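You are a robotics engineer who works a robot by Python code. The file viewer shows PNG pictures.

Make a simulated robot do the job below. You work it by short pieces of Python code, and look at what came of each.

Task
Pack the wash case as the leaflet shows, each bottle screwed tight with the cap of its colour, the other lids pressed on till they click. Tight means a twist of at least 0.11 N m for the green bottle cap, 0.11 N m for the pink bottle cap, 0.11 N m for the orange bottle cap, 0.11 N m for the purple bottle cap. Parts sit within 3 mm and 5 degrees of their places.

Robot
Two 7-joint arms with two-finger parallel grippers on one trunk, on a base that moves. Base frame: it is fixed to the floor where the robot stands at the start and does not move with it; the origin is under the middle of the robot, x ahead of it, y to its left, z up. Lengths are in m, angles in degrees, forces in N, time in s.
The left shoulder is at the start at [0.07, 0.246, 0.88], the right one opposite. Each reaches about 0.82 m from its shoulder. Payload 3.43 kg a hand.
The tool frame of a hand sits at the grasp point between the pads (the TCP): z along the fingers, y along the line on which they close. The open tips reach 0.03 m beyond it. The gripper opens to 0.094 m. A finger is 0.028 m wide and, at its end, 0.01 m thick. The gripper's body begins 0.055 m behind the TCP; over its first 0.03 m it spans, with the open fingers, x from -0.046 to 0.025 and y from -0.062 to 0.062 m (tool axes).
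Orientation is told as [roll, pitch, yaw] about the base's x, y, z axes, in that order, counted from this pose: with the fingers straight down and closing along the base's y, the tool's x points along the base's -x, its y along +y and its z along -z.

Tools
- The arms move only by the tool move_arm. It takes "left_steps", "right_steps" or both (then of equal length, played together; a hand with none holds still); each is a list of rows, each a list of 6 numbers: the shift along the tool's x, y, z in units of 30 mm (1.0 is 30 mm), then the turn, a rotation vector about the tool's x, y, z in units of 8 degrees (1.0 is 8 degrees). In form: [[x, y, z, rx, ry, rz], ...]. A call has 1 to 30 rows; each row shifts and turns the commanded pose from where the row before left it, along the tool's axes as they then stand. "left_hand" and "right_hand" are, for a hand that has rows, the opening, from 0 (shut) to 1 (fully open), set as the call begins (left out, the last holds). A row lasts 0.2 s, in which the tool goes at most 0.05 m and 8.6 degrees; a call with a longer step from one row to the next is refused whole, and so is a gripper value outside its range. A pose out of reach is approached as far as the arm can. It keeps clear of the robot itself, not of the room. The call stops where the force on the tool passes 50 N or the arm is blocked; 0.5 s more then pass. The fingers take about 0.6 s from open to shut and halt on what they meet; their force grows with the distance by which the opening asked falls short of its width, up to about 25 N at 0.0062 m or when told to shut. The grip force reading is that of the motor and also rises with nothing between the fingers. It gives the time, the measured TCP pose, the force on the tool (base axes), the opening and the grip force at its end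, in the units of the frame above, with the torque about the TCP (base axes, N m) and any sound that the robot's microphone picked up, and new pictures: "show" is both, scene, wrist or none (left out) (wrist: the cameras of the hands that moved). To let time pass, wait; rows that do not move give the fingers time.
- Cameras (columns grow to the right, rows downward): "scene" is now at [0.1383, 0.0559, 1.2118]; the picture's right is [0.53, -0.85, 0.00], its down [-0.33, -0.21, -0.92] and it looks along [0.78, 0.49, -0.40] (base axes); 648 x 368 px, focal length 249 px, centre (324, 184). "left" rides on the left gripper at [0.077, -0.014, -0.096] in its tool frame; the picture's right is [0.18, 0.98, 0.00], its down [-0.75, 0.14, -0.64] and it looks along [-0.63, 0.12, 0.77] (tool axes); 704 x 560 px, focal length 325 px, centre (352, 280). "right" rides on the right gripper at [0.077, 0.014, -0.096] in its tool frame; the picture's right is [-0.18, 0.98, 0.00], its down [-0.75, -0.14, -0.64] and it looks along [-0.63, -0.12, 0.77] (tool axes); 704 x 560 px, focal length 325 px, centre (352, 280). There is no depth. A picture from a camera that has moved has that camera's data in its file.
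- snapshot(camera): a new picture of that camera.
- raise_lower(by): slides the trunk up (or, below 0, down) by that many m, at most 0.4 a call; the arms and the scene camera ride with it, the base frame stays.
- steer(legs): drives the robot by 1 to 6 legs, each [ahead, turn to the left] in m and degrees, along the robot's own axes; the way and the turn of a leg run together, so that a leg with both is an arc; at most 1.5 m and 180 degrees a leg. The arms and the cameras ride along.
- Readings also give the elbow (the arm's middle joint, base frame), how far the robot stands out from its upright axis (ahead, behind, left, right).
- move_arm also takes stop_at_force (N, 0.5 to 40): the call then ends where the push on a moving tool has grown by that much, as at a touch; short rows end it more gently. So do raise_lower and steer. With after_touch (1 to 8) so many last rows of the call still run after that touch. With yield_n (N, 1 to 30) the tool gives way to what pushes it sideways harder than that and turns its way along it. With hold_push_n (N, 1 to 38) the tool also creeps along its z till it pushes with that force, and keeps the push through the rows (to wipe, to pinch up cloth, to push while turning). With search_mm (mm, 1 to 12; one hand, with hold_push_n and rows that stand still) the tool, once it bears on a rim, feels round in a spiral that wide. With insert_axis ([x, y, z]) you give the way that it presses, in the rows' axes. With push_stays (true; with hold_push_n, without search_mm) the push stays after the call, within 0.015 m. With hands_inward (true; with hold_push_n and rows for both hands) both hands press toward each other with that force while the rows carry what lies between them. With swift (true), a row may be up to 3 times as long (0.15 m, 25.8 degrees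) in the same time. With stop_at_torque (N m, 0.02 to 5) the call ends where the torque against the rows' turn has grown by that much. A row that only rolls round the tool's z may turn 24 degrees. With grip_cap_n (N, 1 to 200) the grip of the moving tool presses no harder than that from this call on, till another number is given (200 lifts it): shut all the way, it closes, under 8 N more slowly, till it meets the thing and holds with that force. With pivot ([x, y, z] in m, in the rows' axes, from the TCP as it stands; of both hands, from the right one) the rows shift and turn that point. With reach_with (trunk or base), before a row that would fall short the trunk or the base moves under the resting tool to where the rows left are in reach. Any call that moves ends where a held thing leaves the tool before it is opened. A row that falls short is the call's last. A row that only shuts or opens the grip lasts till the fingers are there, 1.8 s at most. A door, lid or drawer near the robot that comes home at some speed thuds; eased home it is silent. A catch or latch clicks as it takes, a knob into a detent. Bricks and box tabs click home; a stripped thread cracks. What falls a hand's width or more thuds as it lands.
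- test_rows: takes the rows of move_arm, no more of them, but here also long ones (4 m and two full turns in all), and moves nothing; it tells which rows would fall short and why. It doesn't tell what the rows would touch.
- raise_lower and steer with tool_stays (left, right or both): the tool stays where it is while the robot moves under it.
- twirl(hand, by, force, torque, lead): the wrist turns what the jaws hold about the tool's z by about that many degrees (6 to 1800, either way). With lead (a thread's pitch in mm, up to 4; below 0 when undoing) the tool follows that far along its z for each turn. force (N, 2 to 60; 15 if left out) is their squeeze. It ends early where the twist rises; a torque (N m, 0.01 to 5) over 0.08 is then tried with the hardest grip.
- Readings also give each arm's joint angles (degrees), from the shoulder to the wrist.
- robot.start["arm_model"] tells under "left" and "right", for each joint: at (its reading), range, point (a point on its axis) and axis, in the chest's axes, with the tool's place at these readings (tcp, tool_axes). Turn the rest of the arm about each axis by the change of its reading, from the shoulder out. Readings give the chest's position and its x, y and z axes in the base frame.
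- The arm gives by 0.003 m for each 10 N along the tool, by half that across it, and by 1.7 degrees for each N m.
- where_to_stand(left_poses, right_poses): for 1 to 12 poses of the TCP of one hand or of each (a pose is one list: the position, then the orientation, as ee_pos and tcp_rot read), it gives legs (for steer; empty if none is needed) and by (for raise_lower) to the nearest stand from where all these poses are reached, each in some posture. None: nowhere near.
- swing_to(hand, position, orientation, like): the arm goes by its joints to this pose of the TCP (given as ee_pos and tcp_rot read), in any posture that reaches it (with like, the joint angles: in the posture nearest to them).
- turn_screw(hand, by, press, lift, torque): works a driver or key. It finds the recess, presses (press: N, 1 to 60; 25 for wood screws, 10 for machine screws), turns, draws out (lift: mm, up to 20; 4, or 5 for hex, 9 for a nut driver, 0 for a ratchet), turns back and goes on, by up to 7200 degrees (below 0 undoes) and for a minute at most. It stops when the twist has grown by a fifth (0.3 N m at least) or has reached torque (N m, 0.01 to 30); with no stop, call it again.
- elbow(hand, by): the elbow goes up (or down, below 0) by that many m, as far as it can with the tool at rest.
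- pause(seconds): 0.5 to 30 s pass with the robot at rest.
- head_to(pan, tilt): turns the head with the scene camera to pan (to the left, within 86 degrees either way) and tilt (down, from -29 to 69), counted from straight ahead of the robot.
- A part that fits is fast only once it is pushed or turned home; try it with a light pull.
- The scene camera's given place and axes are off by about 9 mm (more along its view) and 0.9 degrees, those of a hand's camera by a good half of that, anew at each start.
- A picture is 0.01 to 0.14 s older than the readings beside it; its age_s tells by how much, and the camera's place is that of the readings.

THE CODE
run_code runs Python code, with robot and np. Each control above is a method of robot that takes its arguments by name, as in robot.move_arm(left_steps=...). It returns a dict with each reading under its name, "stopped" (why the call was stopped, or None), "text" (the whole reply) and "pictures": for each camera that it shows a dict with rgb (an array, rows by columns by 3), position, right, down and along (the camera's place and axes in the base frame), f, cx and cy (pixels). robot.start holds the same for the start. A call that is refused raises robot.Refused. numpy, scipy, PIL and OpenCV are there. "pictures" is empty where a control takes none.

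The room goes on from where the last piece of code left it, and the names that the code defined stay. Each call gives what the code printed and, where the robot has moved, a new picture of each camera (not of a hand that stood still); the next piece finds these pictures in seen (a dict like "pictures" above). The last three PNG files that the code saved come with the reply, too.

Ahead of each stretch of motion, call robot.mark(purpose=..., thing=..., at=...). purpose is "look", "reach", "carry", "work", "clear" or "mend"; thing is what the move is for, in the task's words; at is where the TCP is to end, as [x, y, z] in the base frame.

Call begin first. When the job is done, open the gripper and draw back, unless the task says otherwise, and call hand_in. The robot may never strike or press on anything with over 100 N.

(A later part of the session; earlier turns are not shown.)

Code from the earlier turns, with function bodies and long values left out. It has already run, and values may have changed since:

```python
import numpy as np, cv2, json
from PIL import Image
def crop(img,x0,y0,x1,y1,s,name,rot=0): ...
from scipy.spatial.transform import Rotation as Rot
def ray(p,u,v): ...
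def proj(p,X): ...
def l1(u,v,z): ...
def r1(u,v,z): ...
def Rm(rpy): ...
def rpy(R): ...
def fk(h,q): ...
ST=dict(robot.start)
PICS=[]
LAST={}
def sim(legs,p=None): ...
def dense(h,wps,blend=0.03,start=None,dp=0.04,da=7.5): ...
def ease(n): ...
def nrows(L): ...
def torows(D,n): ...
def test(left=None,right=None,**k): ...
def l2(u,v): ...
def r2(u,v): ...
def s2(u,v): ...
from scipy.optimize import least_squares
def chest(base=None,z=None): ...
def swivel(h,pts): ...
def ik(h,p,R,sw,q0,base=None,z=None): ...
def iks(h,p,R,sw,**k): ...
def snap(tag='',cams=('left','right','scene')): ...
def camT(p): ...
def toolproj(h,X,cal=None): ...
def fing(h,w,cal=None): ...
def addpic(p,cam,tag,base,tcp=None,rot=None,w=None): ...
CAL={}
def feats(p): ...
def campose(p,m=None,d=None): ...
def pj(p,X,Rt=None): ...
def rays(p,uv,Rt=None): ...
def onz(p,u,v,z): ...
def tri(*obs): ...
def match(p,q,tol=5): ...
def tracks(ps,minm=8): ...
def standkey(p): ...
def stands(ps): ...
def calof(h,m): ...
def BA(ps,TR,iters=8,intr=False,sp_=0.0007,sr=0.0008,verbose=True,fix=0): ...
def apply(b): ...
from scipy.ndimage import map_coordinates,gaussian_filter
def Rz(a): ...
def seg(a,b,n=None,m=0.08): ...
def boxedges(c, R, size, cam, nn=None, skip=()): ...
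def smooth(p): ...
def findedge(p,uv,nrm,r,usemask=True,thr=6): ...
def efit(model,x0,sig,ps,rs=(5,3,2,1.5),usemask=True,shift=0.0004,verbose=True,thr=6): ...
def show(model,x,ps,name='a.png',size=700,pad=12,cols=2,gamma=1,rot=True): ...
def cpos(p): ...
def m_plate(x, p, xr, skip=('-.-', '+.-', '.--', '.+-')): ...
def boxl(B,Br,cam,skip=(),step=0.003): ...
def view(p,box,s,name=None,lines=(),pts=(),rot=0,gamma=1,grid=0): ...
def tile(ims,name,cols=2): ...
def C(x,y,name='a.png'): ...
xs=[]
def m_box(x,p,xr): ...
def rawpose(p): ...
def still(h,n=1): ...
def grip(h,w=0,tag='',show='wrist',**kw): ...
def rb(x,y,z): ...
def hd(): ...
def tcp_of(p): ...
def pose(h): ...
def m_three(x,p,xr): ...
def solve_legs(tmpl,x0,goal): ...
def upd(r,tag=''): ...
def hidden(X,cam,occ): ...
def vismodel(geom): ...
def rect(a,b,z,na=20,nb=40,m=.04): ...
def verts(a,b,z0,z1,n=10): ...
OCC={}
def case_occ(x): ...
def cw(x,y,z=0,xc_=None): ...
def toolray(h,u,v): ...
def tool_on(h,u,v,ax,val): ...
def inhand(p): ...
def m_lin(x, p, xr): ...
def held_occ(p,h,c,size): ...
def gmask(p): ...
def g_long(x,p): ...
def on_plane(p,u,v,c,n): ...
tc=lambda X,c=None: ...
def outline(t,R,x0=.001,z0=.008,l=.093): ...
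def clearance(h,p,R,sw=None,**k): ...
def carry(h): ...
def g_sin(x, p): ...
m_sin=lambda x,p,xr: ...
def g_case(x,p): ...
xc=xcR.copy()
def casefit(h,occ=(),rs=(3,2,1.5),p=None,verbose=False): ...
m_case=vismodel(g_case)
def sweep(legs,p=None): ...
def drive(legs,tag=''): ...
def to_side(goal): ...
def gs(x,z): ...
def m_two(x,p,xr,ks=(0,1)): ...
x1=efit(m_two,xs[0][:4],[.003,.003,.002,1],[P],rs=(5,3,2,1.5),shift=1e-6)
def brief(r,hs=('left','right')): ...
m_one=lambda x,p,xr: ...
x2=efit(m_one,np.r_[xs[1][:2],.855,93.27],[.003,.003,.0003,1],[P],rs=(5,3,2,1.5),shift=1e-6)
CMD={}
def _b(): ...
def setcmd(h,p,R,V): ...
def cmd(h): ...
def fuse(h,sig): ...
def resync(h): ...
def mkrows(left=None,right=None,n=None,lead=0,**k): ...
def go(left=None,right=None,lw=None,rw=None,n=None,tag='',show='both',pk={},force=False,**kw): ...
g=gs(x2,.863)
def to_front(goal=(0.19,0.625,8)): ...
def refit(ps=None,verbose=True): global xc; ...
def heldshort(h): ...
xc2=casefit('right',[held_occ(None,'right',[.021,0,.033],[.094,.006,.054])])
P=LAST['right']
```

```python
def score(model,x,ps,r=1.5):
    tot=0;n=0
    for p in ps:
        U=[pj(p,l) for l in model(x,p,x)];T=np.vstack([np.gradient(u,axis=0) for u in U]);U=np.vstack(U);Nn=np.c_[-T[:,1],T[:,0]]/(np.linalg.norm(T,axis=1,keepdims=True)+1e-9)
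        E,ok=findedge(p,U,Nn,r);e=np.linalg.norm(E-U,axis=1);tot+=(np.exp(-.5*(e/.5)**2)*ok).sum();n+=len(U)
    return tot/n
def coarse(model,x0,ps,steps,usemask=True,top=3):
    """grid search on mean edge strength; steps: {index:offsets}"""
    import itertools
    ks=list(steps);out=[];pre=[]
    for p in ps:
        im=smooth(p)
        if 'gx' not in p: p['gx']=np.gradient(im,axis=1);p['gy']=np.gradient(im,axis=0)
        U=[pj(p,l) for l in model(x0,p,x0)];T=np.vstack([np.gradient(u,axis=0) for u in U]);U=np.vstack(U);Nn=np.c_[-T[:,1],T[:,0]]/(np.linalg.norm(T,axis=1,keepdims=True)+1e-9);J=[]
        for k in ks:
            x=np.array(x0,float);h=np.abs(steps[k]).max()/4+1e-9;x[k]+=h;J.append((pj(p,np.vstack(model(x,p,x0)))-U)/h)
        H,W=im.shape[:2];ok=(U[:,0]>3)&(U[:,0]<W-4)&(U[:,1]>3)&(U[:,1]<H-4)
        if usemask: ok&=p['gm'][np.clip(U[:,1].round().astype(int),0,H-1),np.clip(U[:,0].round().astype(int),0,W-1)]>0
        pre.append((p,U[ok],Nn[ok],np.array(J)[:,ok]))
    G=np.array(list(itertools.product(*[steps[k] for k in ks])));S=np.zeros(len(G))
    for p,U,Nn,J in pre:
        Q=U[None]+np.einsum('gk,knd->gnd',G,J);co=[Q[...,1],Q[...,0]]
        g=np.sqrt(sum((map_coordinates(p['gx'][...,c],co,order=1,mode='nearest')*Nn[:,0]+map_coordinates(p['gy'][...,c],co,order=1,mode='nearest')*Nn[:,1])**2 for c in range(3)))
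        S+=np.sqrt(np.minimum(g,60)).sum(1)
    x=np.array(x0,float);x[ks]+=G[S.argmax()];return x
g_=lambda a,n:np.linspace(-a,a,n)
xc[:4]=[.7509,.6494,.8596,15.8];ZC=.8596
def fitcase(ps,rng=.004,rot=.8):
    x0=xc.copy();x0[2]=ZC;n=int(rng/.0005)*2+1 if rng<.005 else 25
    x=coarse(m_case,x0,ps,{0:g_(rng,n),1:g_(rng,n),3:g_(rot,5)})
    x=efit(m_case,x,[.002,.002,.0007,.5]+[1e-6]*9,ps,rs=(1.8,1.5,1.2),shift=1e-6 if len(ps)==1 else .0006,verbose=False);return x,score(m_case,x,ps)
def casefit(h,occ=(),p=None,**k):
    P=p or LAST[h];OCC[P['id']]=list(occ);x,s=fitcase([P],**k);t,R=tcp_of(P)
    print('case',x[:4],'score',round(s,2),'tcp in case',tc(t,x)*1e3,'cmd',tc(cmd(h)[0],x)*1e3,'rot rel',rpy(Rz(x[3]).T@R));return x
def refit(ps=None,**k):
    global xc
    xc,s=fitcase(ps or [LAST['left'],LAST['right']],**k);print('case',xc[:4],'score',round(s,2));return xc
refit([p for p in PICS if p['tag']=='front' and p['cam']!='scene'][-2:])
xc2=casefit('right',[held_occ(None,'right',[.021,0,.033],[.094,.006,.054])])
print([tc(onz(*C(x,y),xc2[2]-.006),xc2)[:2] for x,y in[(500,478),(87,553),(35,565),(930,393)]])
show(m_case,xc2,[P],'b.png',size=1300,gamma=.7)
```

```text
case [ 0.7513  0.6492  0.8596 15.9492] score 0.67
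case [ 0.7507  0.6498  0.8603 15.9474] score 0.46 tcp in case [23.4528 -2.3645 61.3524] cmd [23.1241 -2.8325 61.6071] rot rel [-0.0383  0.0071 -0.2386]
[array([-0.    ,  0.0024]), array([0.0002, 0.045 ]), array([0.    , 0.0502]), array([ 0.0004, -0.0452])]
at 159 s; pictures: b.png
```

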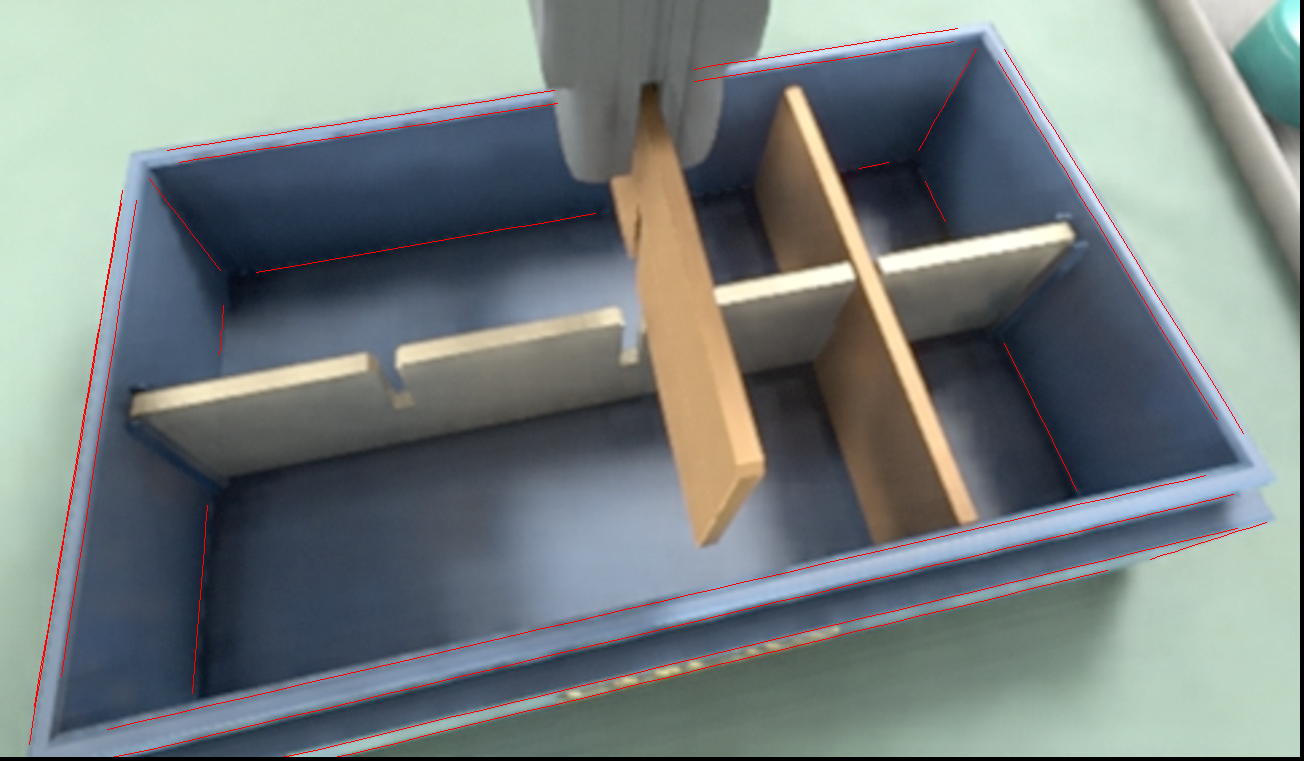

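```python
r=go(right=[(cw(.0202,-.0004,.062,xc2),[0,0,xc2[3]]),(cw(.0202,-.0004,-.001,xc2),)],tag='inss2',stop_at_force=4,pk=dict(dp=.004,blend=0))
xc2=casefit('right',[held_occ(None,'right',[.021,0,.033],[.094,.006,.054])])
```

```text
t 163.3 stopped: stopped in row 19 (right hand): the force on the tool changed by as much as was asked; the base [0.1927, 0.6279, 8.6]
  right [0.7683, 0.6544, 0.8636] [0.0, 0.0, 15.7] F [0.2, 0.5, 0.2] M [0.0, -0.02, -0.02] w 0.0018 g 24.9 elb [0.5793, 0.4664, 1.2535] q [104, -2, 32, 64, -26, -58, 49]
case [ 0.7513  0.6465  0.8598 15.8853] score 0.31 tcp in case [18.2402  2.7262  3.7161] cmd [18.9274  2.8081  3.7164] rot rel [-0.0519 -0.0077 -0.1749]
at 163 s; pictures: scene, right
```

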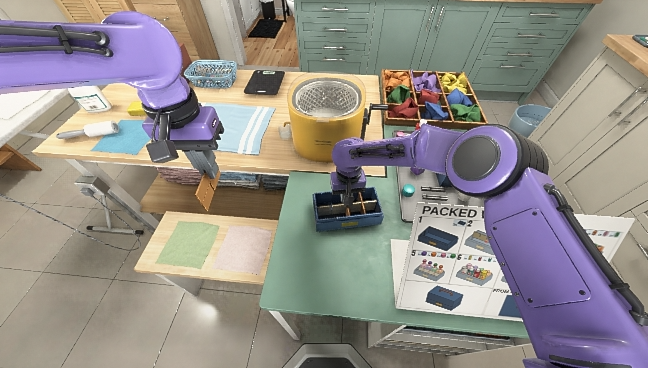

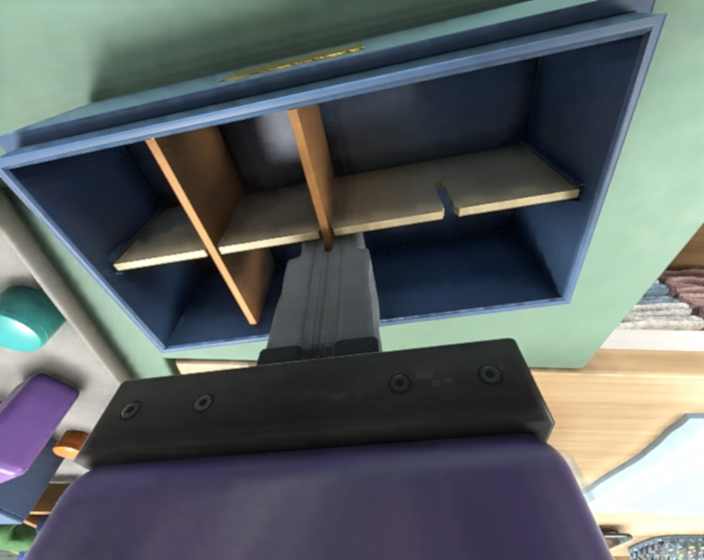

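```python
DIV=[-.0483,-.0003];m_case=vismodel(g_case)
robot.mark(purpose="clear",thing="short divider",at=list(carry('right')[0]))
r=grip('right',0.022,'rels2',show='none')
robot.mark(purpose="carry",thing="short divider",at=list(cw(.02,.0476,.003)))
t,R=cmd('right')
r=go([(cw(.0,.07,.2),[0,0,xc[3]]),(cw(.020,.0476,.11),),(cw(.020,.0476,.068),)],[(t+[0,0,.08],),(cw(.0,-.03,.26),),carry('right')],pk=dict(lead=-7),tag='hovers1')
xin=heldshort('left');xc2=casefit('left',[held_occ(None,'left',[.021,0,.033],[.094,.006,.054])])
P=LAST['left'];view(P,(130,20,500,270),4,'a.png',[pj(P,cw(0,0,0,xc2)+np.array([[0,y,-.0065],[0,y,-.03]])@Rz(xc2[3]).T) for y in(.0476,)]+[pj(P,l) for l in m_case(xc2,P,xc2)]+[pj(inhand(P),l) for l in g_sin(xin,P)],rot=180,gamma=.7)
```

```text
t 163.7 stopped:  base [0.1927, 0.6279, 8.6]
  right [0.7684, 0.6544, 0.8633] [0.0, 0.0, 15.7] F [0.3, -0.6, -0.3] M [-0.02, 0.0, 0.0] w 0.0222 g 0.1 elb [0.5793, 0.4664, 1.2535] q [104, -2, 32, 64, -26, -58, 49]
  extra {'right_mean force': [0.09, -0.27, -0.35]}
t 167.9 stopped:  base [0.1927, 0.6279, 8.6]
  left [0.756, 0.6992, 0.9293] [0.0, 0.3, 16.1] F [0.2, -0.5, 0.1] M [0.0, 0.02, 0.0] w 0.0021 g 24.2 elb [0.4992, 0.8408, 1.2884] q [111, -14, 30, 60, -10, -66, 66]
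  right [0.6588, 0.4961, 1.1698] [0.2, 0.2, 8.7] F [0.4, 0.0, -0.5] M [-0.05, -0.02, 0.01] w 0.0222 g 0.1 elb [0.4169, 0.2771, 1.4469] q [162, 30, 28, 111, -12, -84, 61]
left in hand [ 0.0209  0.0003  0.0135 -1.6914 -0.2275]
case [ 0.7511  0.6498  0.86   16.0576] score 0.49 tcp in case [18.9055 45.2933 69.4892] cmd [19.7867 46.4806 68.0983] rot rel [-0.0438  0.2701 -0.0335]
at 168 s; pictures: scene, right, left, a.png
```

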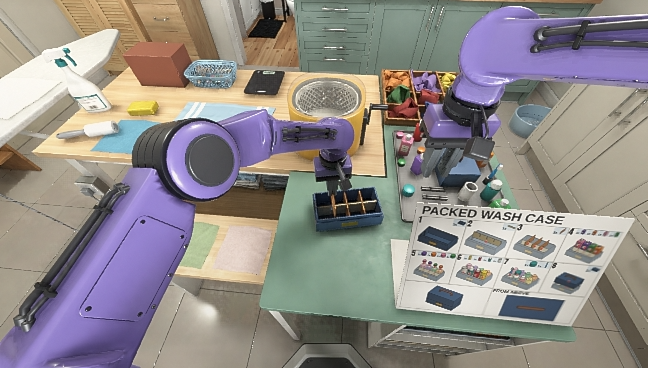

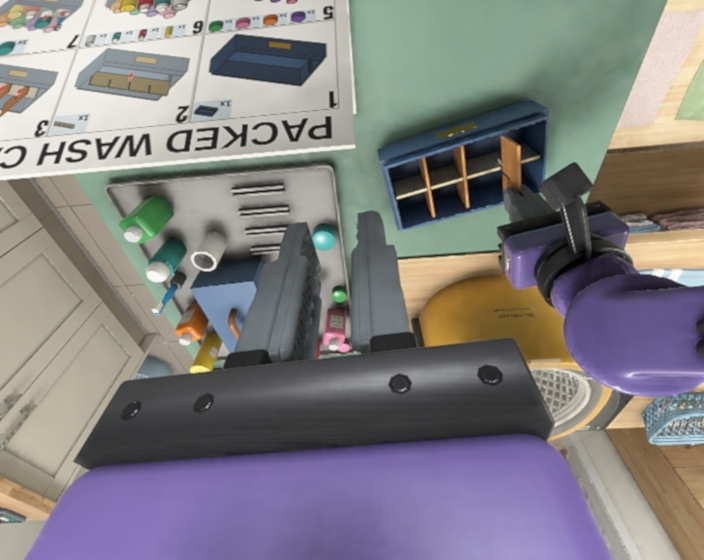

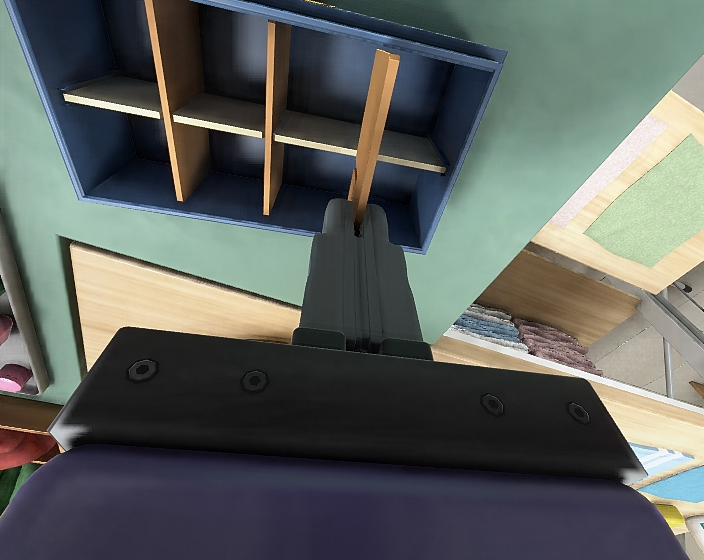

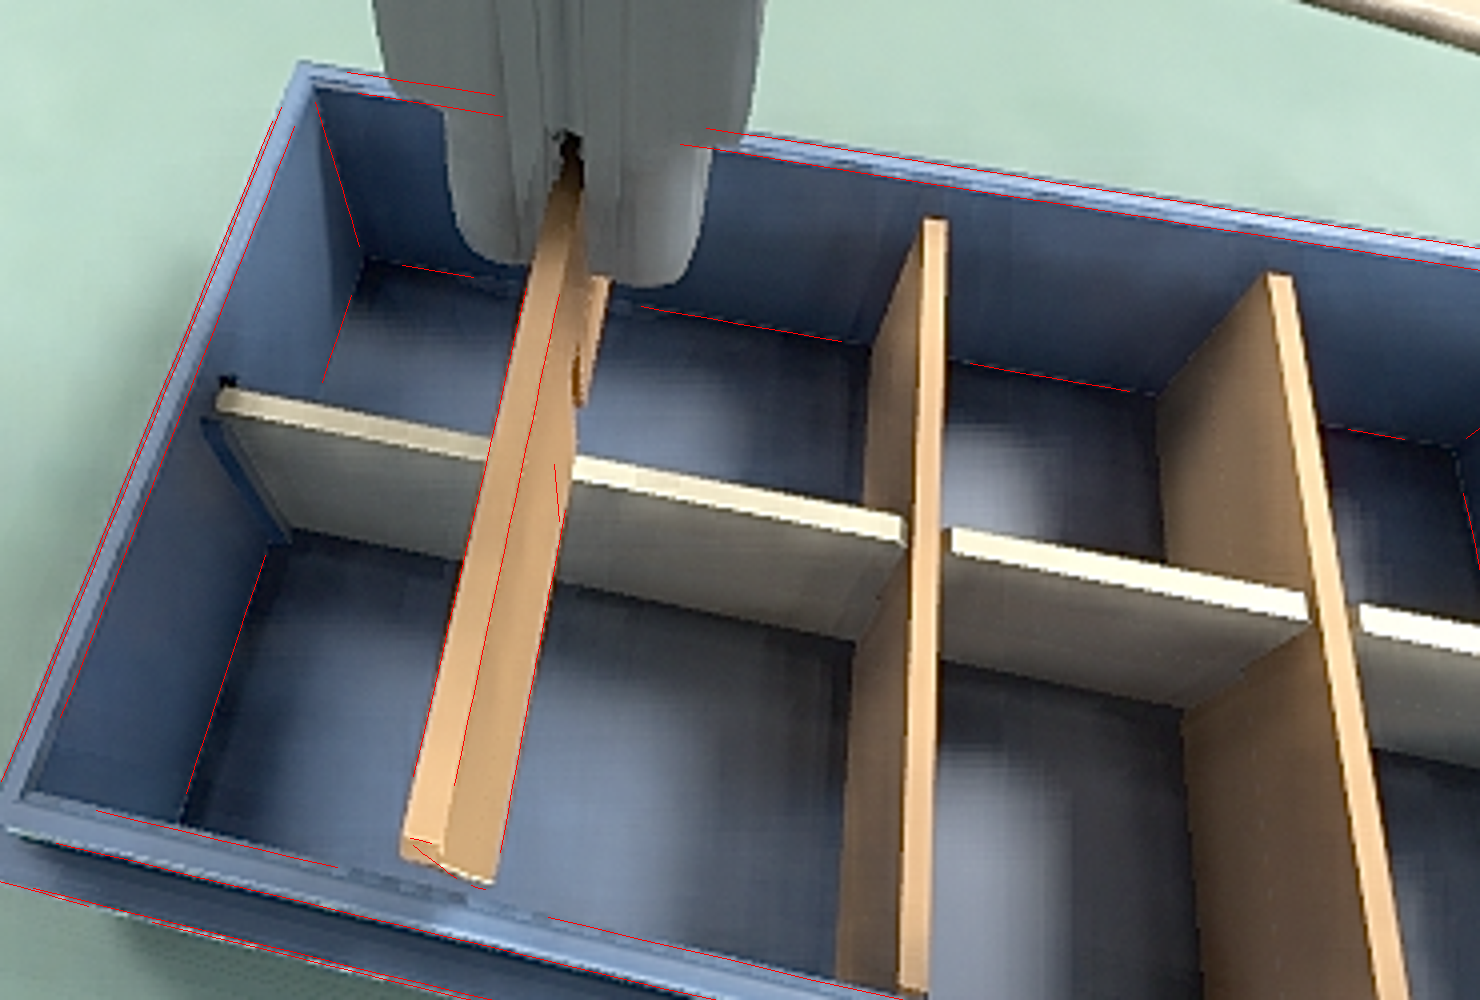

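```python
P0=[p for p in PICS if p['cam']=='left' and p['tag']=='front'][-1];Pr=LAST['right'];t,R=tcp_of(P)
def sout(x):
    Q=Rot.from_euler('y',x[2],degrees=True).as_matrix();l=.0452
    return [np.array([x[0],0,x[1]])+np.array(a)@Q.T for a in([[-l,0,0],[l,0,0],[l,0,.05],[-l,0,.05],[-l,0,0]],[[0,0,.025],[0,0,.05]])]
tile([view(P0,(335,30,415,245),4.5,grid=10),view(P,(335,30,415,245),4.5,grid=10),view(Pr,(485,120,545,215),10,None,[pj(Pr,t+l@R.T) for l in sout([.02,.0095,0])],grid=10,gamma=.7)],'a.png',3)
```

```text
at 168 s; pictures: a.png
```

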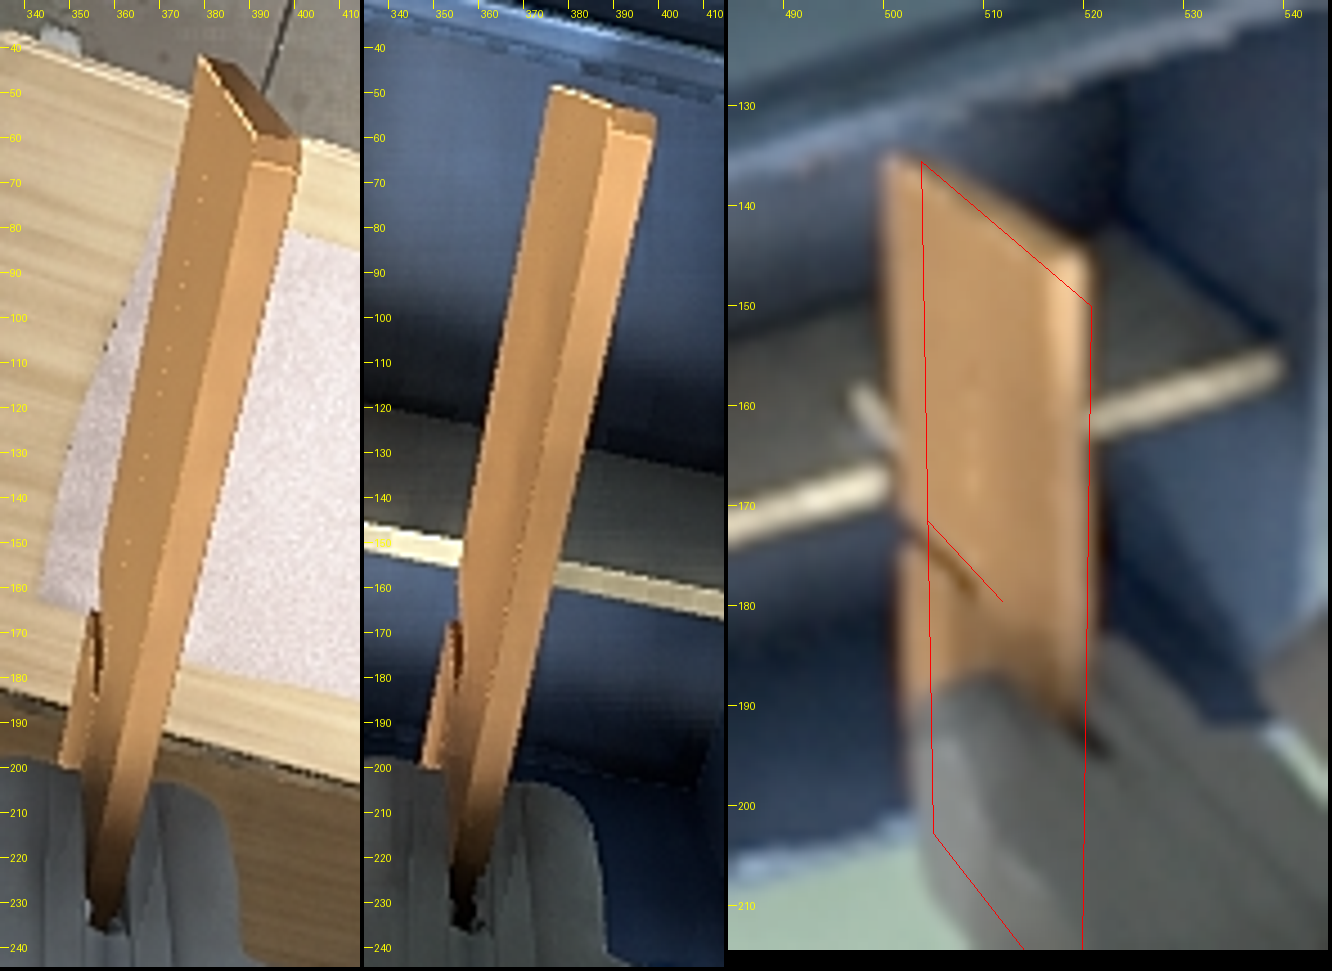

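```python
F=np.array([[.0437,0,0],[.0452,0,.0015],[.0445,-.0015,.0495],[-.0027,-.0015,.05],[0,-.0015,.025]])
v0=np.array([66,59.5,42,165,183.5]);v1=np.array([58.7,53.7,48.7,167.3,183.0])
def place(x,F): return np.array([x[0],0,x[1]])+F@Rot.from_euler('y',x[2],degrees=True).as_matrix().T
b0=[.0199,.0092,0];print(toolproj('left',place(b0,F),CAL))
G=np.array([[.0447,0,.0005],[.0447,-.001,.0495],[0,-.0015,.05],[0,-.0015,.025]]);uvR=np.array([[519.3,145.3],[500.3,135.3],[501.3,172],[508.5,178.5]])
def f(x):
    a=toolproj('left',place(x[:3],F),CAL)[:,1]-toolproj('left',place(b0,F),CAL)[:,1]-(v1-v0)
    return np.r_[a/.5,(pj(Pr,t+place(x[:3],G)@R.T)+x[3:5]-uvR).ravel()/.7,x[3:5]/1.]
s=least_squares(f,[.02,.01,0,0,0],x_scale=[.001,.001,1,1,1]);print(s.x,np.sqrt(np.diag(np.linalg.inv(s.jac.T@s.jac))),s.fun);xh=s.x[:3]
print('bottom corners in case',[tc(t+R@q,xc2) for q in place(xh,np.array([[.045,0,.05],[-.045,0,.05]]))])
```

```text
[[393.7027  72.7308]
 [394.6009  65.4982]
 [376.8986  48.9205]
 [353.5282 167.0116]
 [355.4803 183.6924]]
[ 0.0208  0.0124 -4.1201 -0.5931 -1.5593] [0.0001 0.0006 0.1977 0.3787 0.3457] [ 0.8189 -0.6578 -0.4591  1.4488 -1.3469 -2.0855  1.52    0.6286  0.6167  0.8336 -0.7182  1.0384 -0.327  -0.5931 -1.5593]
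bottom corners in case [array([-0.0435,  0.0453,  0.0043]), array([0.0463, 0.0452, 0.0104])]
at 168 s; pictures: none, as the robot has not moved
```

```python
Rt=Rm([0,0,xc2[3]-.1])@Rot.from_euler('y',-xh[2],degrees=True).as_matrix();off=np.array([xh[0],.0002,xh[1]])
r=go([(cw(0,.0475,.055,xc2)-Rt@off,Rt)],n=4,tag='aligns1')
xc2=casefit('left',[held_occ(None,'left',[.021,0,.036],[.098,.006,.058])]);P=LAST['left'];t,R=tcp_of(P)
print('bottom corners in case',[tc(t+R@q,xc2) for q in place(xh,np.array([[.045,0,.05],[-.045,0,.05]]))])
view(P,(335,30,415,245),4.5,'a.png',grid=10)
```

```text
t 169.2 stopped:  base [0.1927, 0.6279, 8.6]
  left [0.7563, 0.7014, 0.9258] [0.2, 4.0, 15.9] F [-0.4, -0.3, -0.3] M [0.03, 0.0, -0.03] w 0.0021 g 24.9 elb [0.502, 0.8446, 1.269] q [107, -13, 31, 54, -7, -72, 65]
case [ 0.7501  0.6493  0.859  15.8409] score 0.53 tcp in case [20.847  46.9502 66.8983] cmd [21.4737 47.1502 66.8716] rot rel [0.0728 4.0328 0.0247]
bottom corners in case [array([-0.0457,  0.047 ,  0.006 ]), array([0.0443, 0.047 , 0.0061])]
at 169 s; pictures: scene, left, a.png
```

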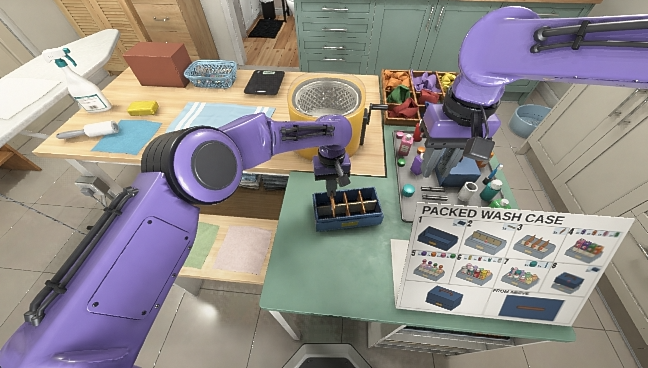

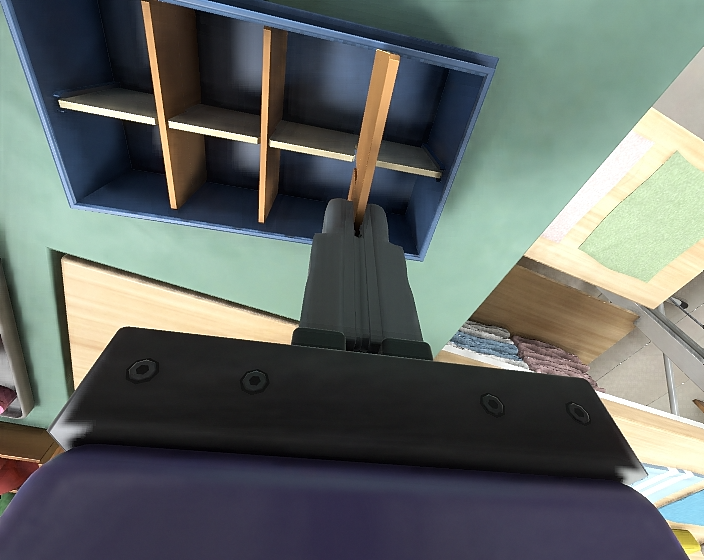

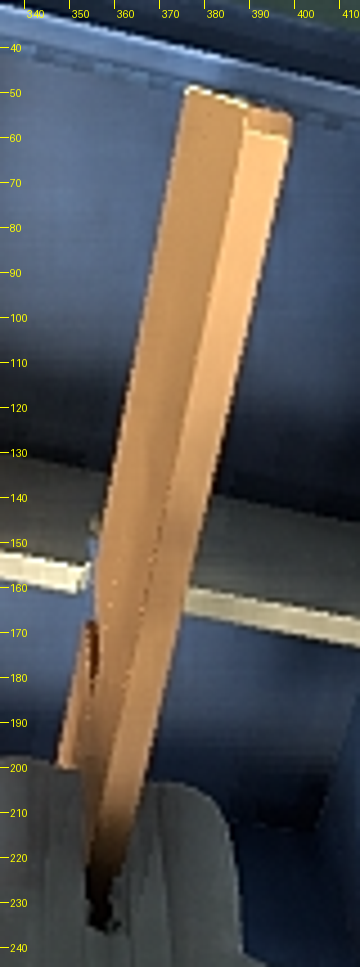

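```python
r=go([(cw(0.0002,.0475,.052,xc2)-Rt@off,Rt),(cw(0.0002,.0475,-.011,xc2)-Rt@off,Rt)],tag='inss1',stop_at_force=4,pk=dict(dp=.004,blend=0))
t,R=pose('left');print('top centre',tc(t+R@off,xc2))
```

```text
t 173.3 stopped: stopped in row 18 (left hand): the force on the tool changed by as much as was asked; the  base [0.1927, 0.6279, 8.6]
  left [0.757, 0.7017, 0.8661] [0.2, 4.0, 15.9] F [0.6, 0.1, -0.3] M [-0.01, -0.02, -0.01] w 0.0021 g 24.7 elb [0.5079, 0.8333, 1.224] q [98, -15, 28, 47, -9, -69, 62]
top centre [ 0.0001  0.0487 -0.0032]
at 173 s; pictures: scene, left
```

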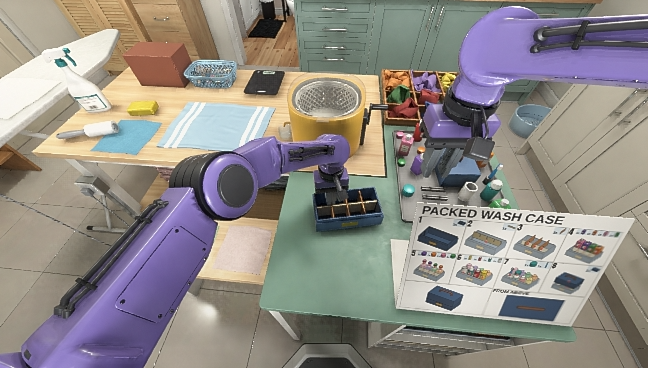

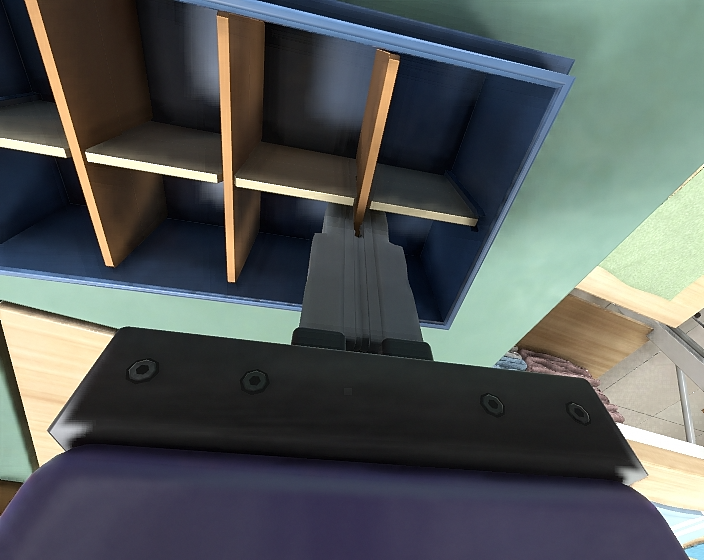

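```python
DIV=[-.0483,-.0003,.0477];m_case=vismodel(g_case)
robot.mark(purpose="clear",thing="short divider",at=list(carry('left')[0]))
r=grip('left',0.020,'rels1',show='none')
t,R=cmd('left')
r=go([(t+[0,0,.08],R),carry('left')],lw=None,tag='grid');snap('grid',['right'])
refit()
tile([view(LAST['left'],(0,80,230,210),6,rot=180,gamma=.7),view(LAST['right'],(370,90,570,240),5,rot=180,gamma=.7)],'a.png',1)
o0=np.array([.4895,.4975,.803]);ex=Rz(3.4)@[0,-1,0];ey=np.array([.6386,.505,1.0646])-o0;ey-=ex*(ey@ex);Hh=np.linalg.norm(ey);ey/=Hh;print(Hh)
def rectify(p,box,res):
    a,b=np.meshgrid(np.arange(box[0],box[2],res),np.arange(box[3],box[1],-res));uv=pj(p,o0+a[...,None]*ex+b[...,None]*ey).astype(np.float32)
    return cv2.remap(p['rgb'],uv[...,0],uv[...,1],cv2.INTER_LANCZOS4)
tile([Image.fromarray(rectify(PICS[1],(.09,.09,.33,.19),.00016)),Image.fromarray(rectify(PICS[2],(.0,.09,.16,.19),.00018)),Image.fromarray(rectify(PICS[2],(.30,.17,.42,.27),.00018))],'b.png',1)
```

```text
t 173.9 stopped:  base [0.1928, 0.6279, 8.6]
  left [0.7571, 0.7017, 0.8658] [0.2, 3.9, 15.9] F [-0.1, -1.2, -0.2] M [-0.02, 0.01, -0.01] w 0.0199 g 0.0 elb [0.5082, 0.8348, 1.2211] q [98, -15, 28, 47, -9, -69, 62]
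  extra {'left_mean force': [-0.04, -0.27, 0.63]}
t 177.1 stopped:  base [0.1927, 0.6279, 8.6]
  left [0.5958, 0.9142, 1.1675] [-0.3, 0.0, 8.7] F [0.4, 0.2, -0.3] M [-0.01, 0.0, -0.02] w 0.0199 g 0.1 elb [0.2919, 1.0171, 1.455] q [167, 27, 21, 112, -9, -81, 53]
case [ 0.7507  0.6504  0.8595 16.0349] score 0.67
0.30119724742480325
at 177 s; pictures: scene, left, a.png, b.png
```

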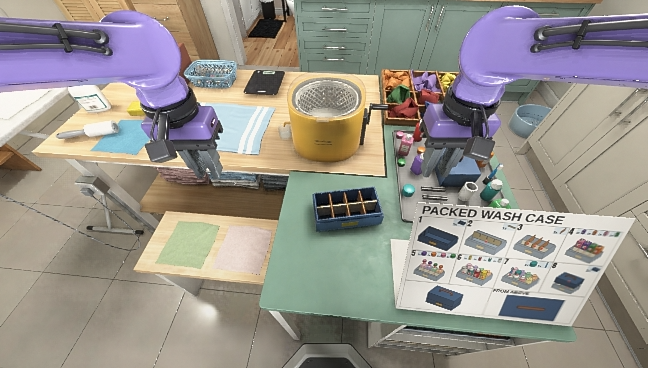

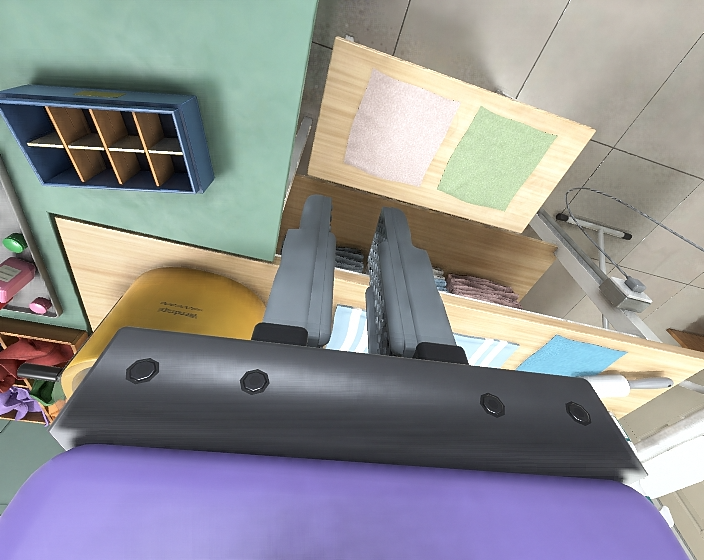

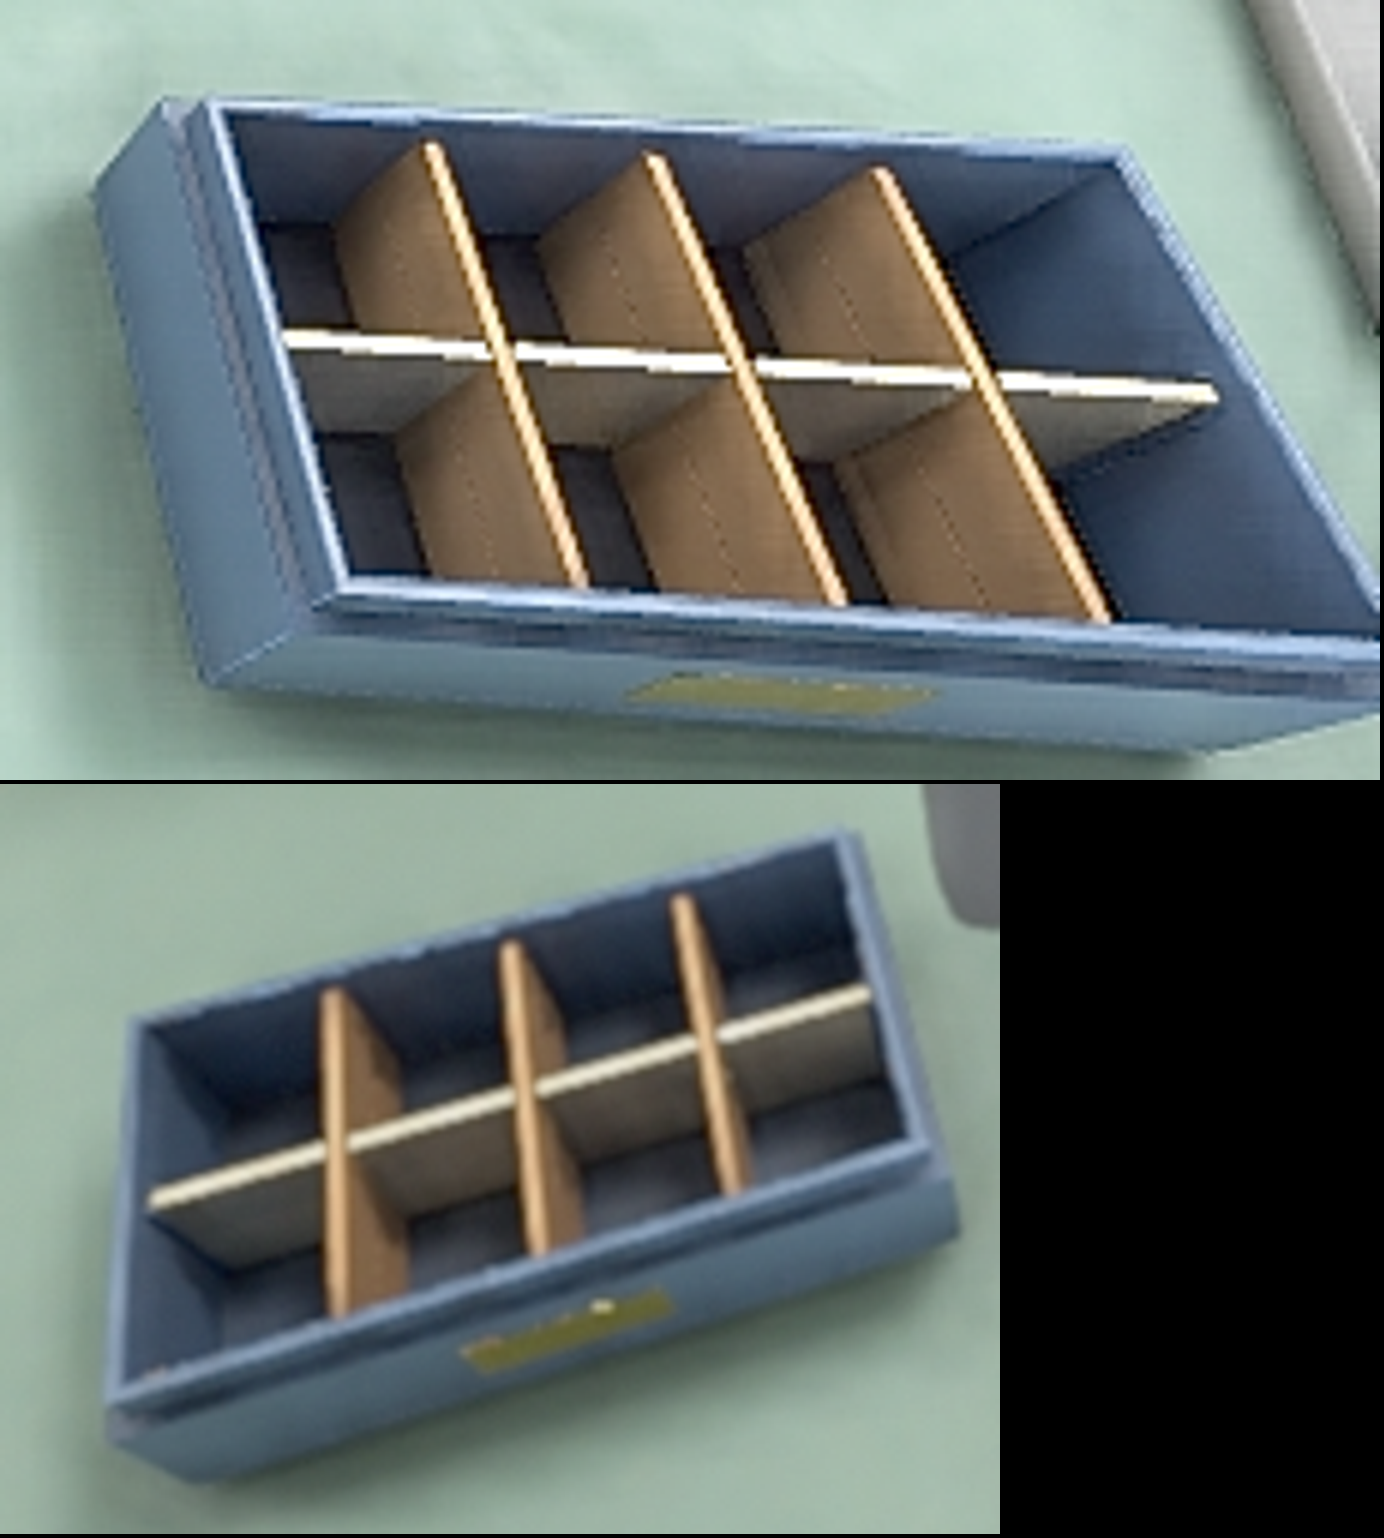

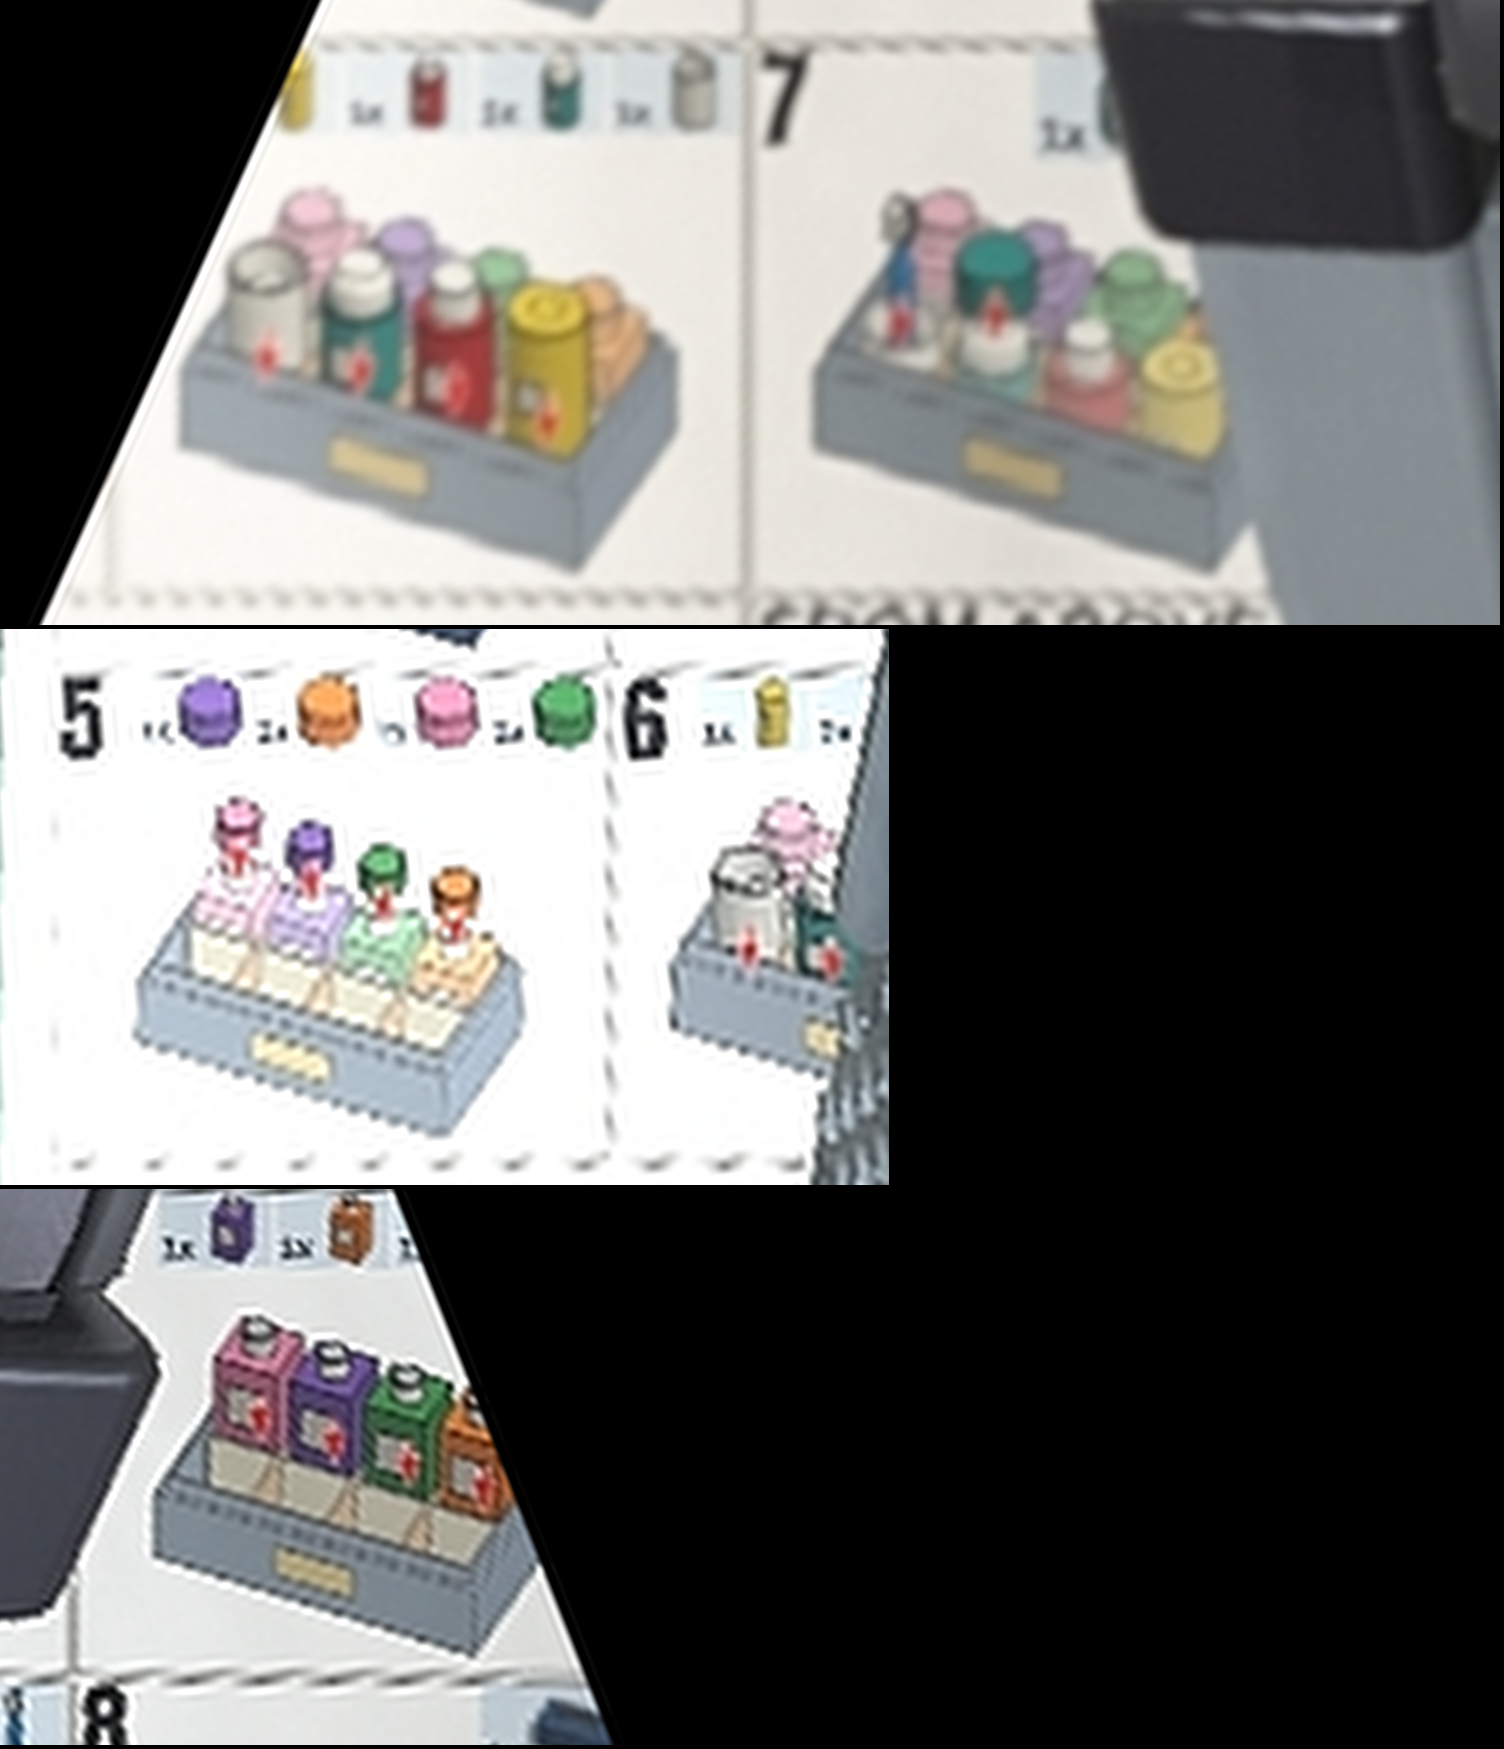

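```python
print([(p['id'],p['cam'],p['tag']) for p in PICS if p['cam']!='scene' and p['base'][0]>0.8])
ZT=.806
def around(p,X,r,size=300,lines=(),gamma=1):
    uv=pj(p,X);d=(np.array(X)-cpos(p))@campose(p)[0][:,2];k=int(p['f']*r/d)+2;u,v=uv.round().astype(int)
    return view(p,(u-k,v-k,u+k,v+k),size/(2*k),None,lines,rot=0 if p['cam']=='scene' else 180,gamma=gamma)
def visible(X,ps,m=8):
    out=[]
    for p in ps:
        c=(np.array(X)-cpos(p))@campose(p)[0];u,v=pj(p,X);H,W=p['rgb'].shape[:2]
        if c[2]>0.03 and m<u<W-m and m<v<H-m:
            smooth(p)
            if p['gm'][int(v),int(u)]>0: out.append((c[2]/p['f'],p))
    return [p for _,p in sorted(out,key=lambda a:a[0])]
trayp=lambda:[p for p in PICS if p['cam']!='scene' and p['base'][0]>0.8]
BP=dict(pink=[1.05,.455],purple=[.965,.405],green=[.805,.19],orange=[1.04,.18])
ims=[]
for k,c in BP.items():
    v=visible([*c,.86],trayp());print(k,[p['id'] for p in v]);ims+=[around(p,[*c,.85],.06) for p in v[:5]]
tile(ims,'a.png',5)
```

```text
[(5, 'left', 'side0'), (6, 'right', 'side0'), (8, 'left', 'side1'), (9, 'right', 'side1'), (11, 'right', 'hover1'), (12, 'left', 'hover1'), (13, 'left', 'hover2'), (14, 'right', 'hover2'), (20, 'left', 'prelong'), (21, 'left', 'atlong'), (22, 'left', 'griplong'), (24, 'left', 'liftlong'), (27, 'right', 'pres3'), (28, 'right', 'ats3'), (29, 'right', 'grips3'), (31, 'right', 'carry'), (62, 'left', 'side'), (63, 'right', 'side'), (66, 'left', 'pres1'), (67, 'left', 'grips1'), (69, 'right', 'pres2'), (70, 'left', 'pres2'), (71, 'right', 'grips2')]
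pink [28, 29, 71, 69, 27, 13, 14, 12, 11, 8, 5, 9, 6]
purple [66, 28, 29, 71, 69, 27, 13, 70, 62, 31, 63, 12, 8, 9, 5, 6]
green [14, 13, 70, 63, 62, 31, 11, 12, 9, 8, 5, 6]
orange [31, 63, 11, 8, 9, 6]
at 177 s; pictures: a.png
```

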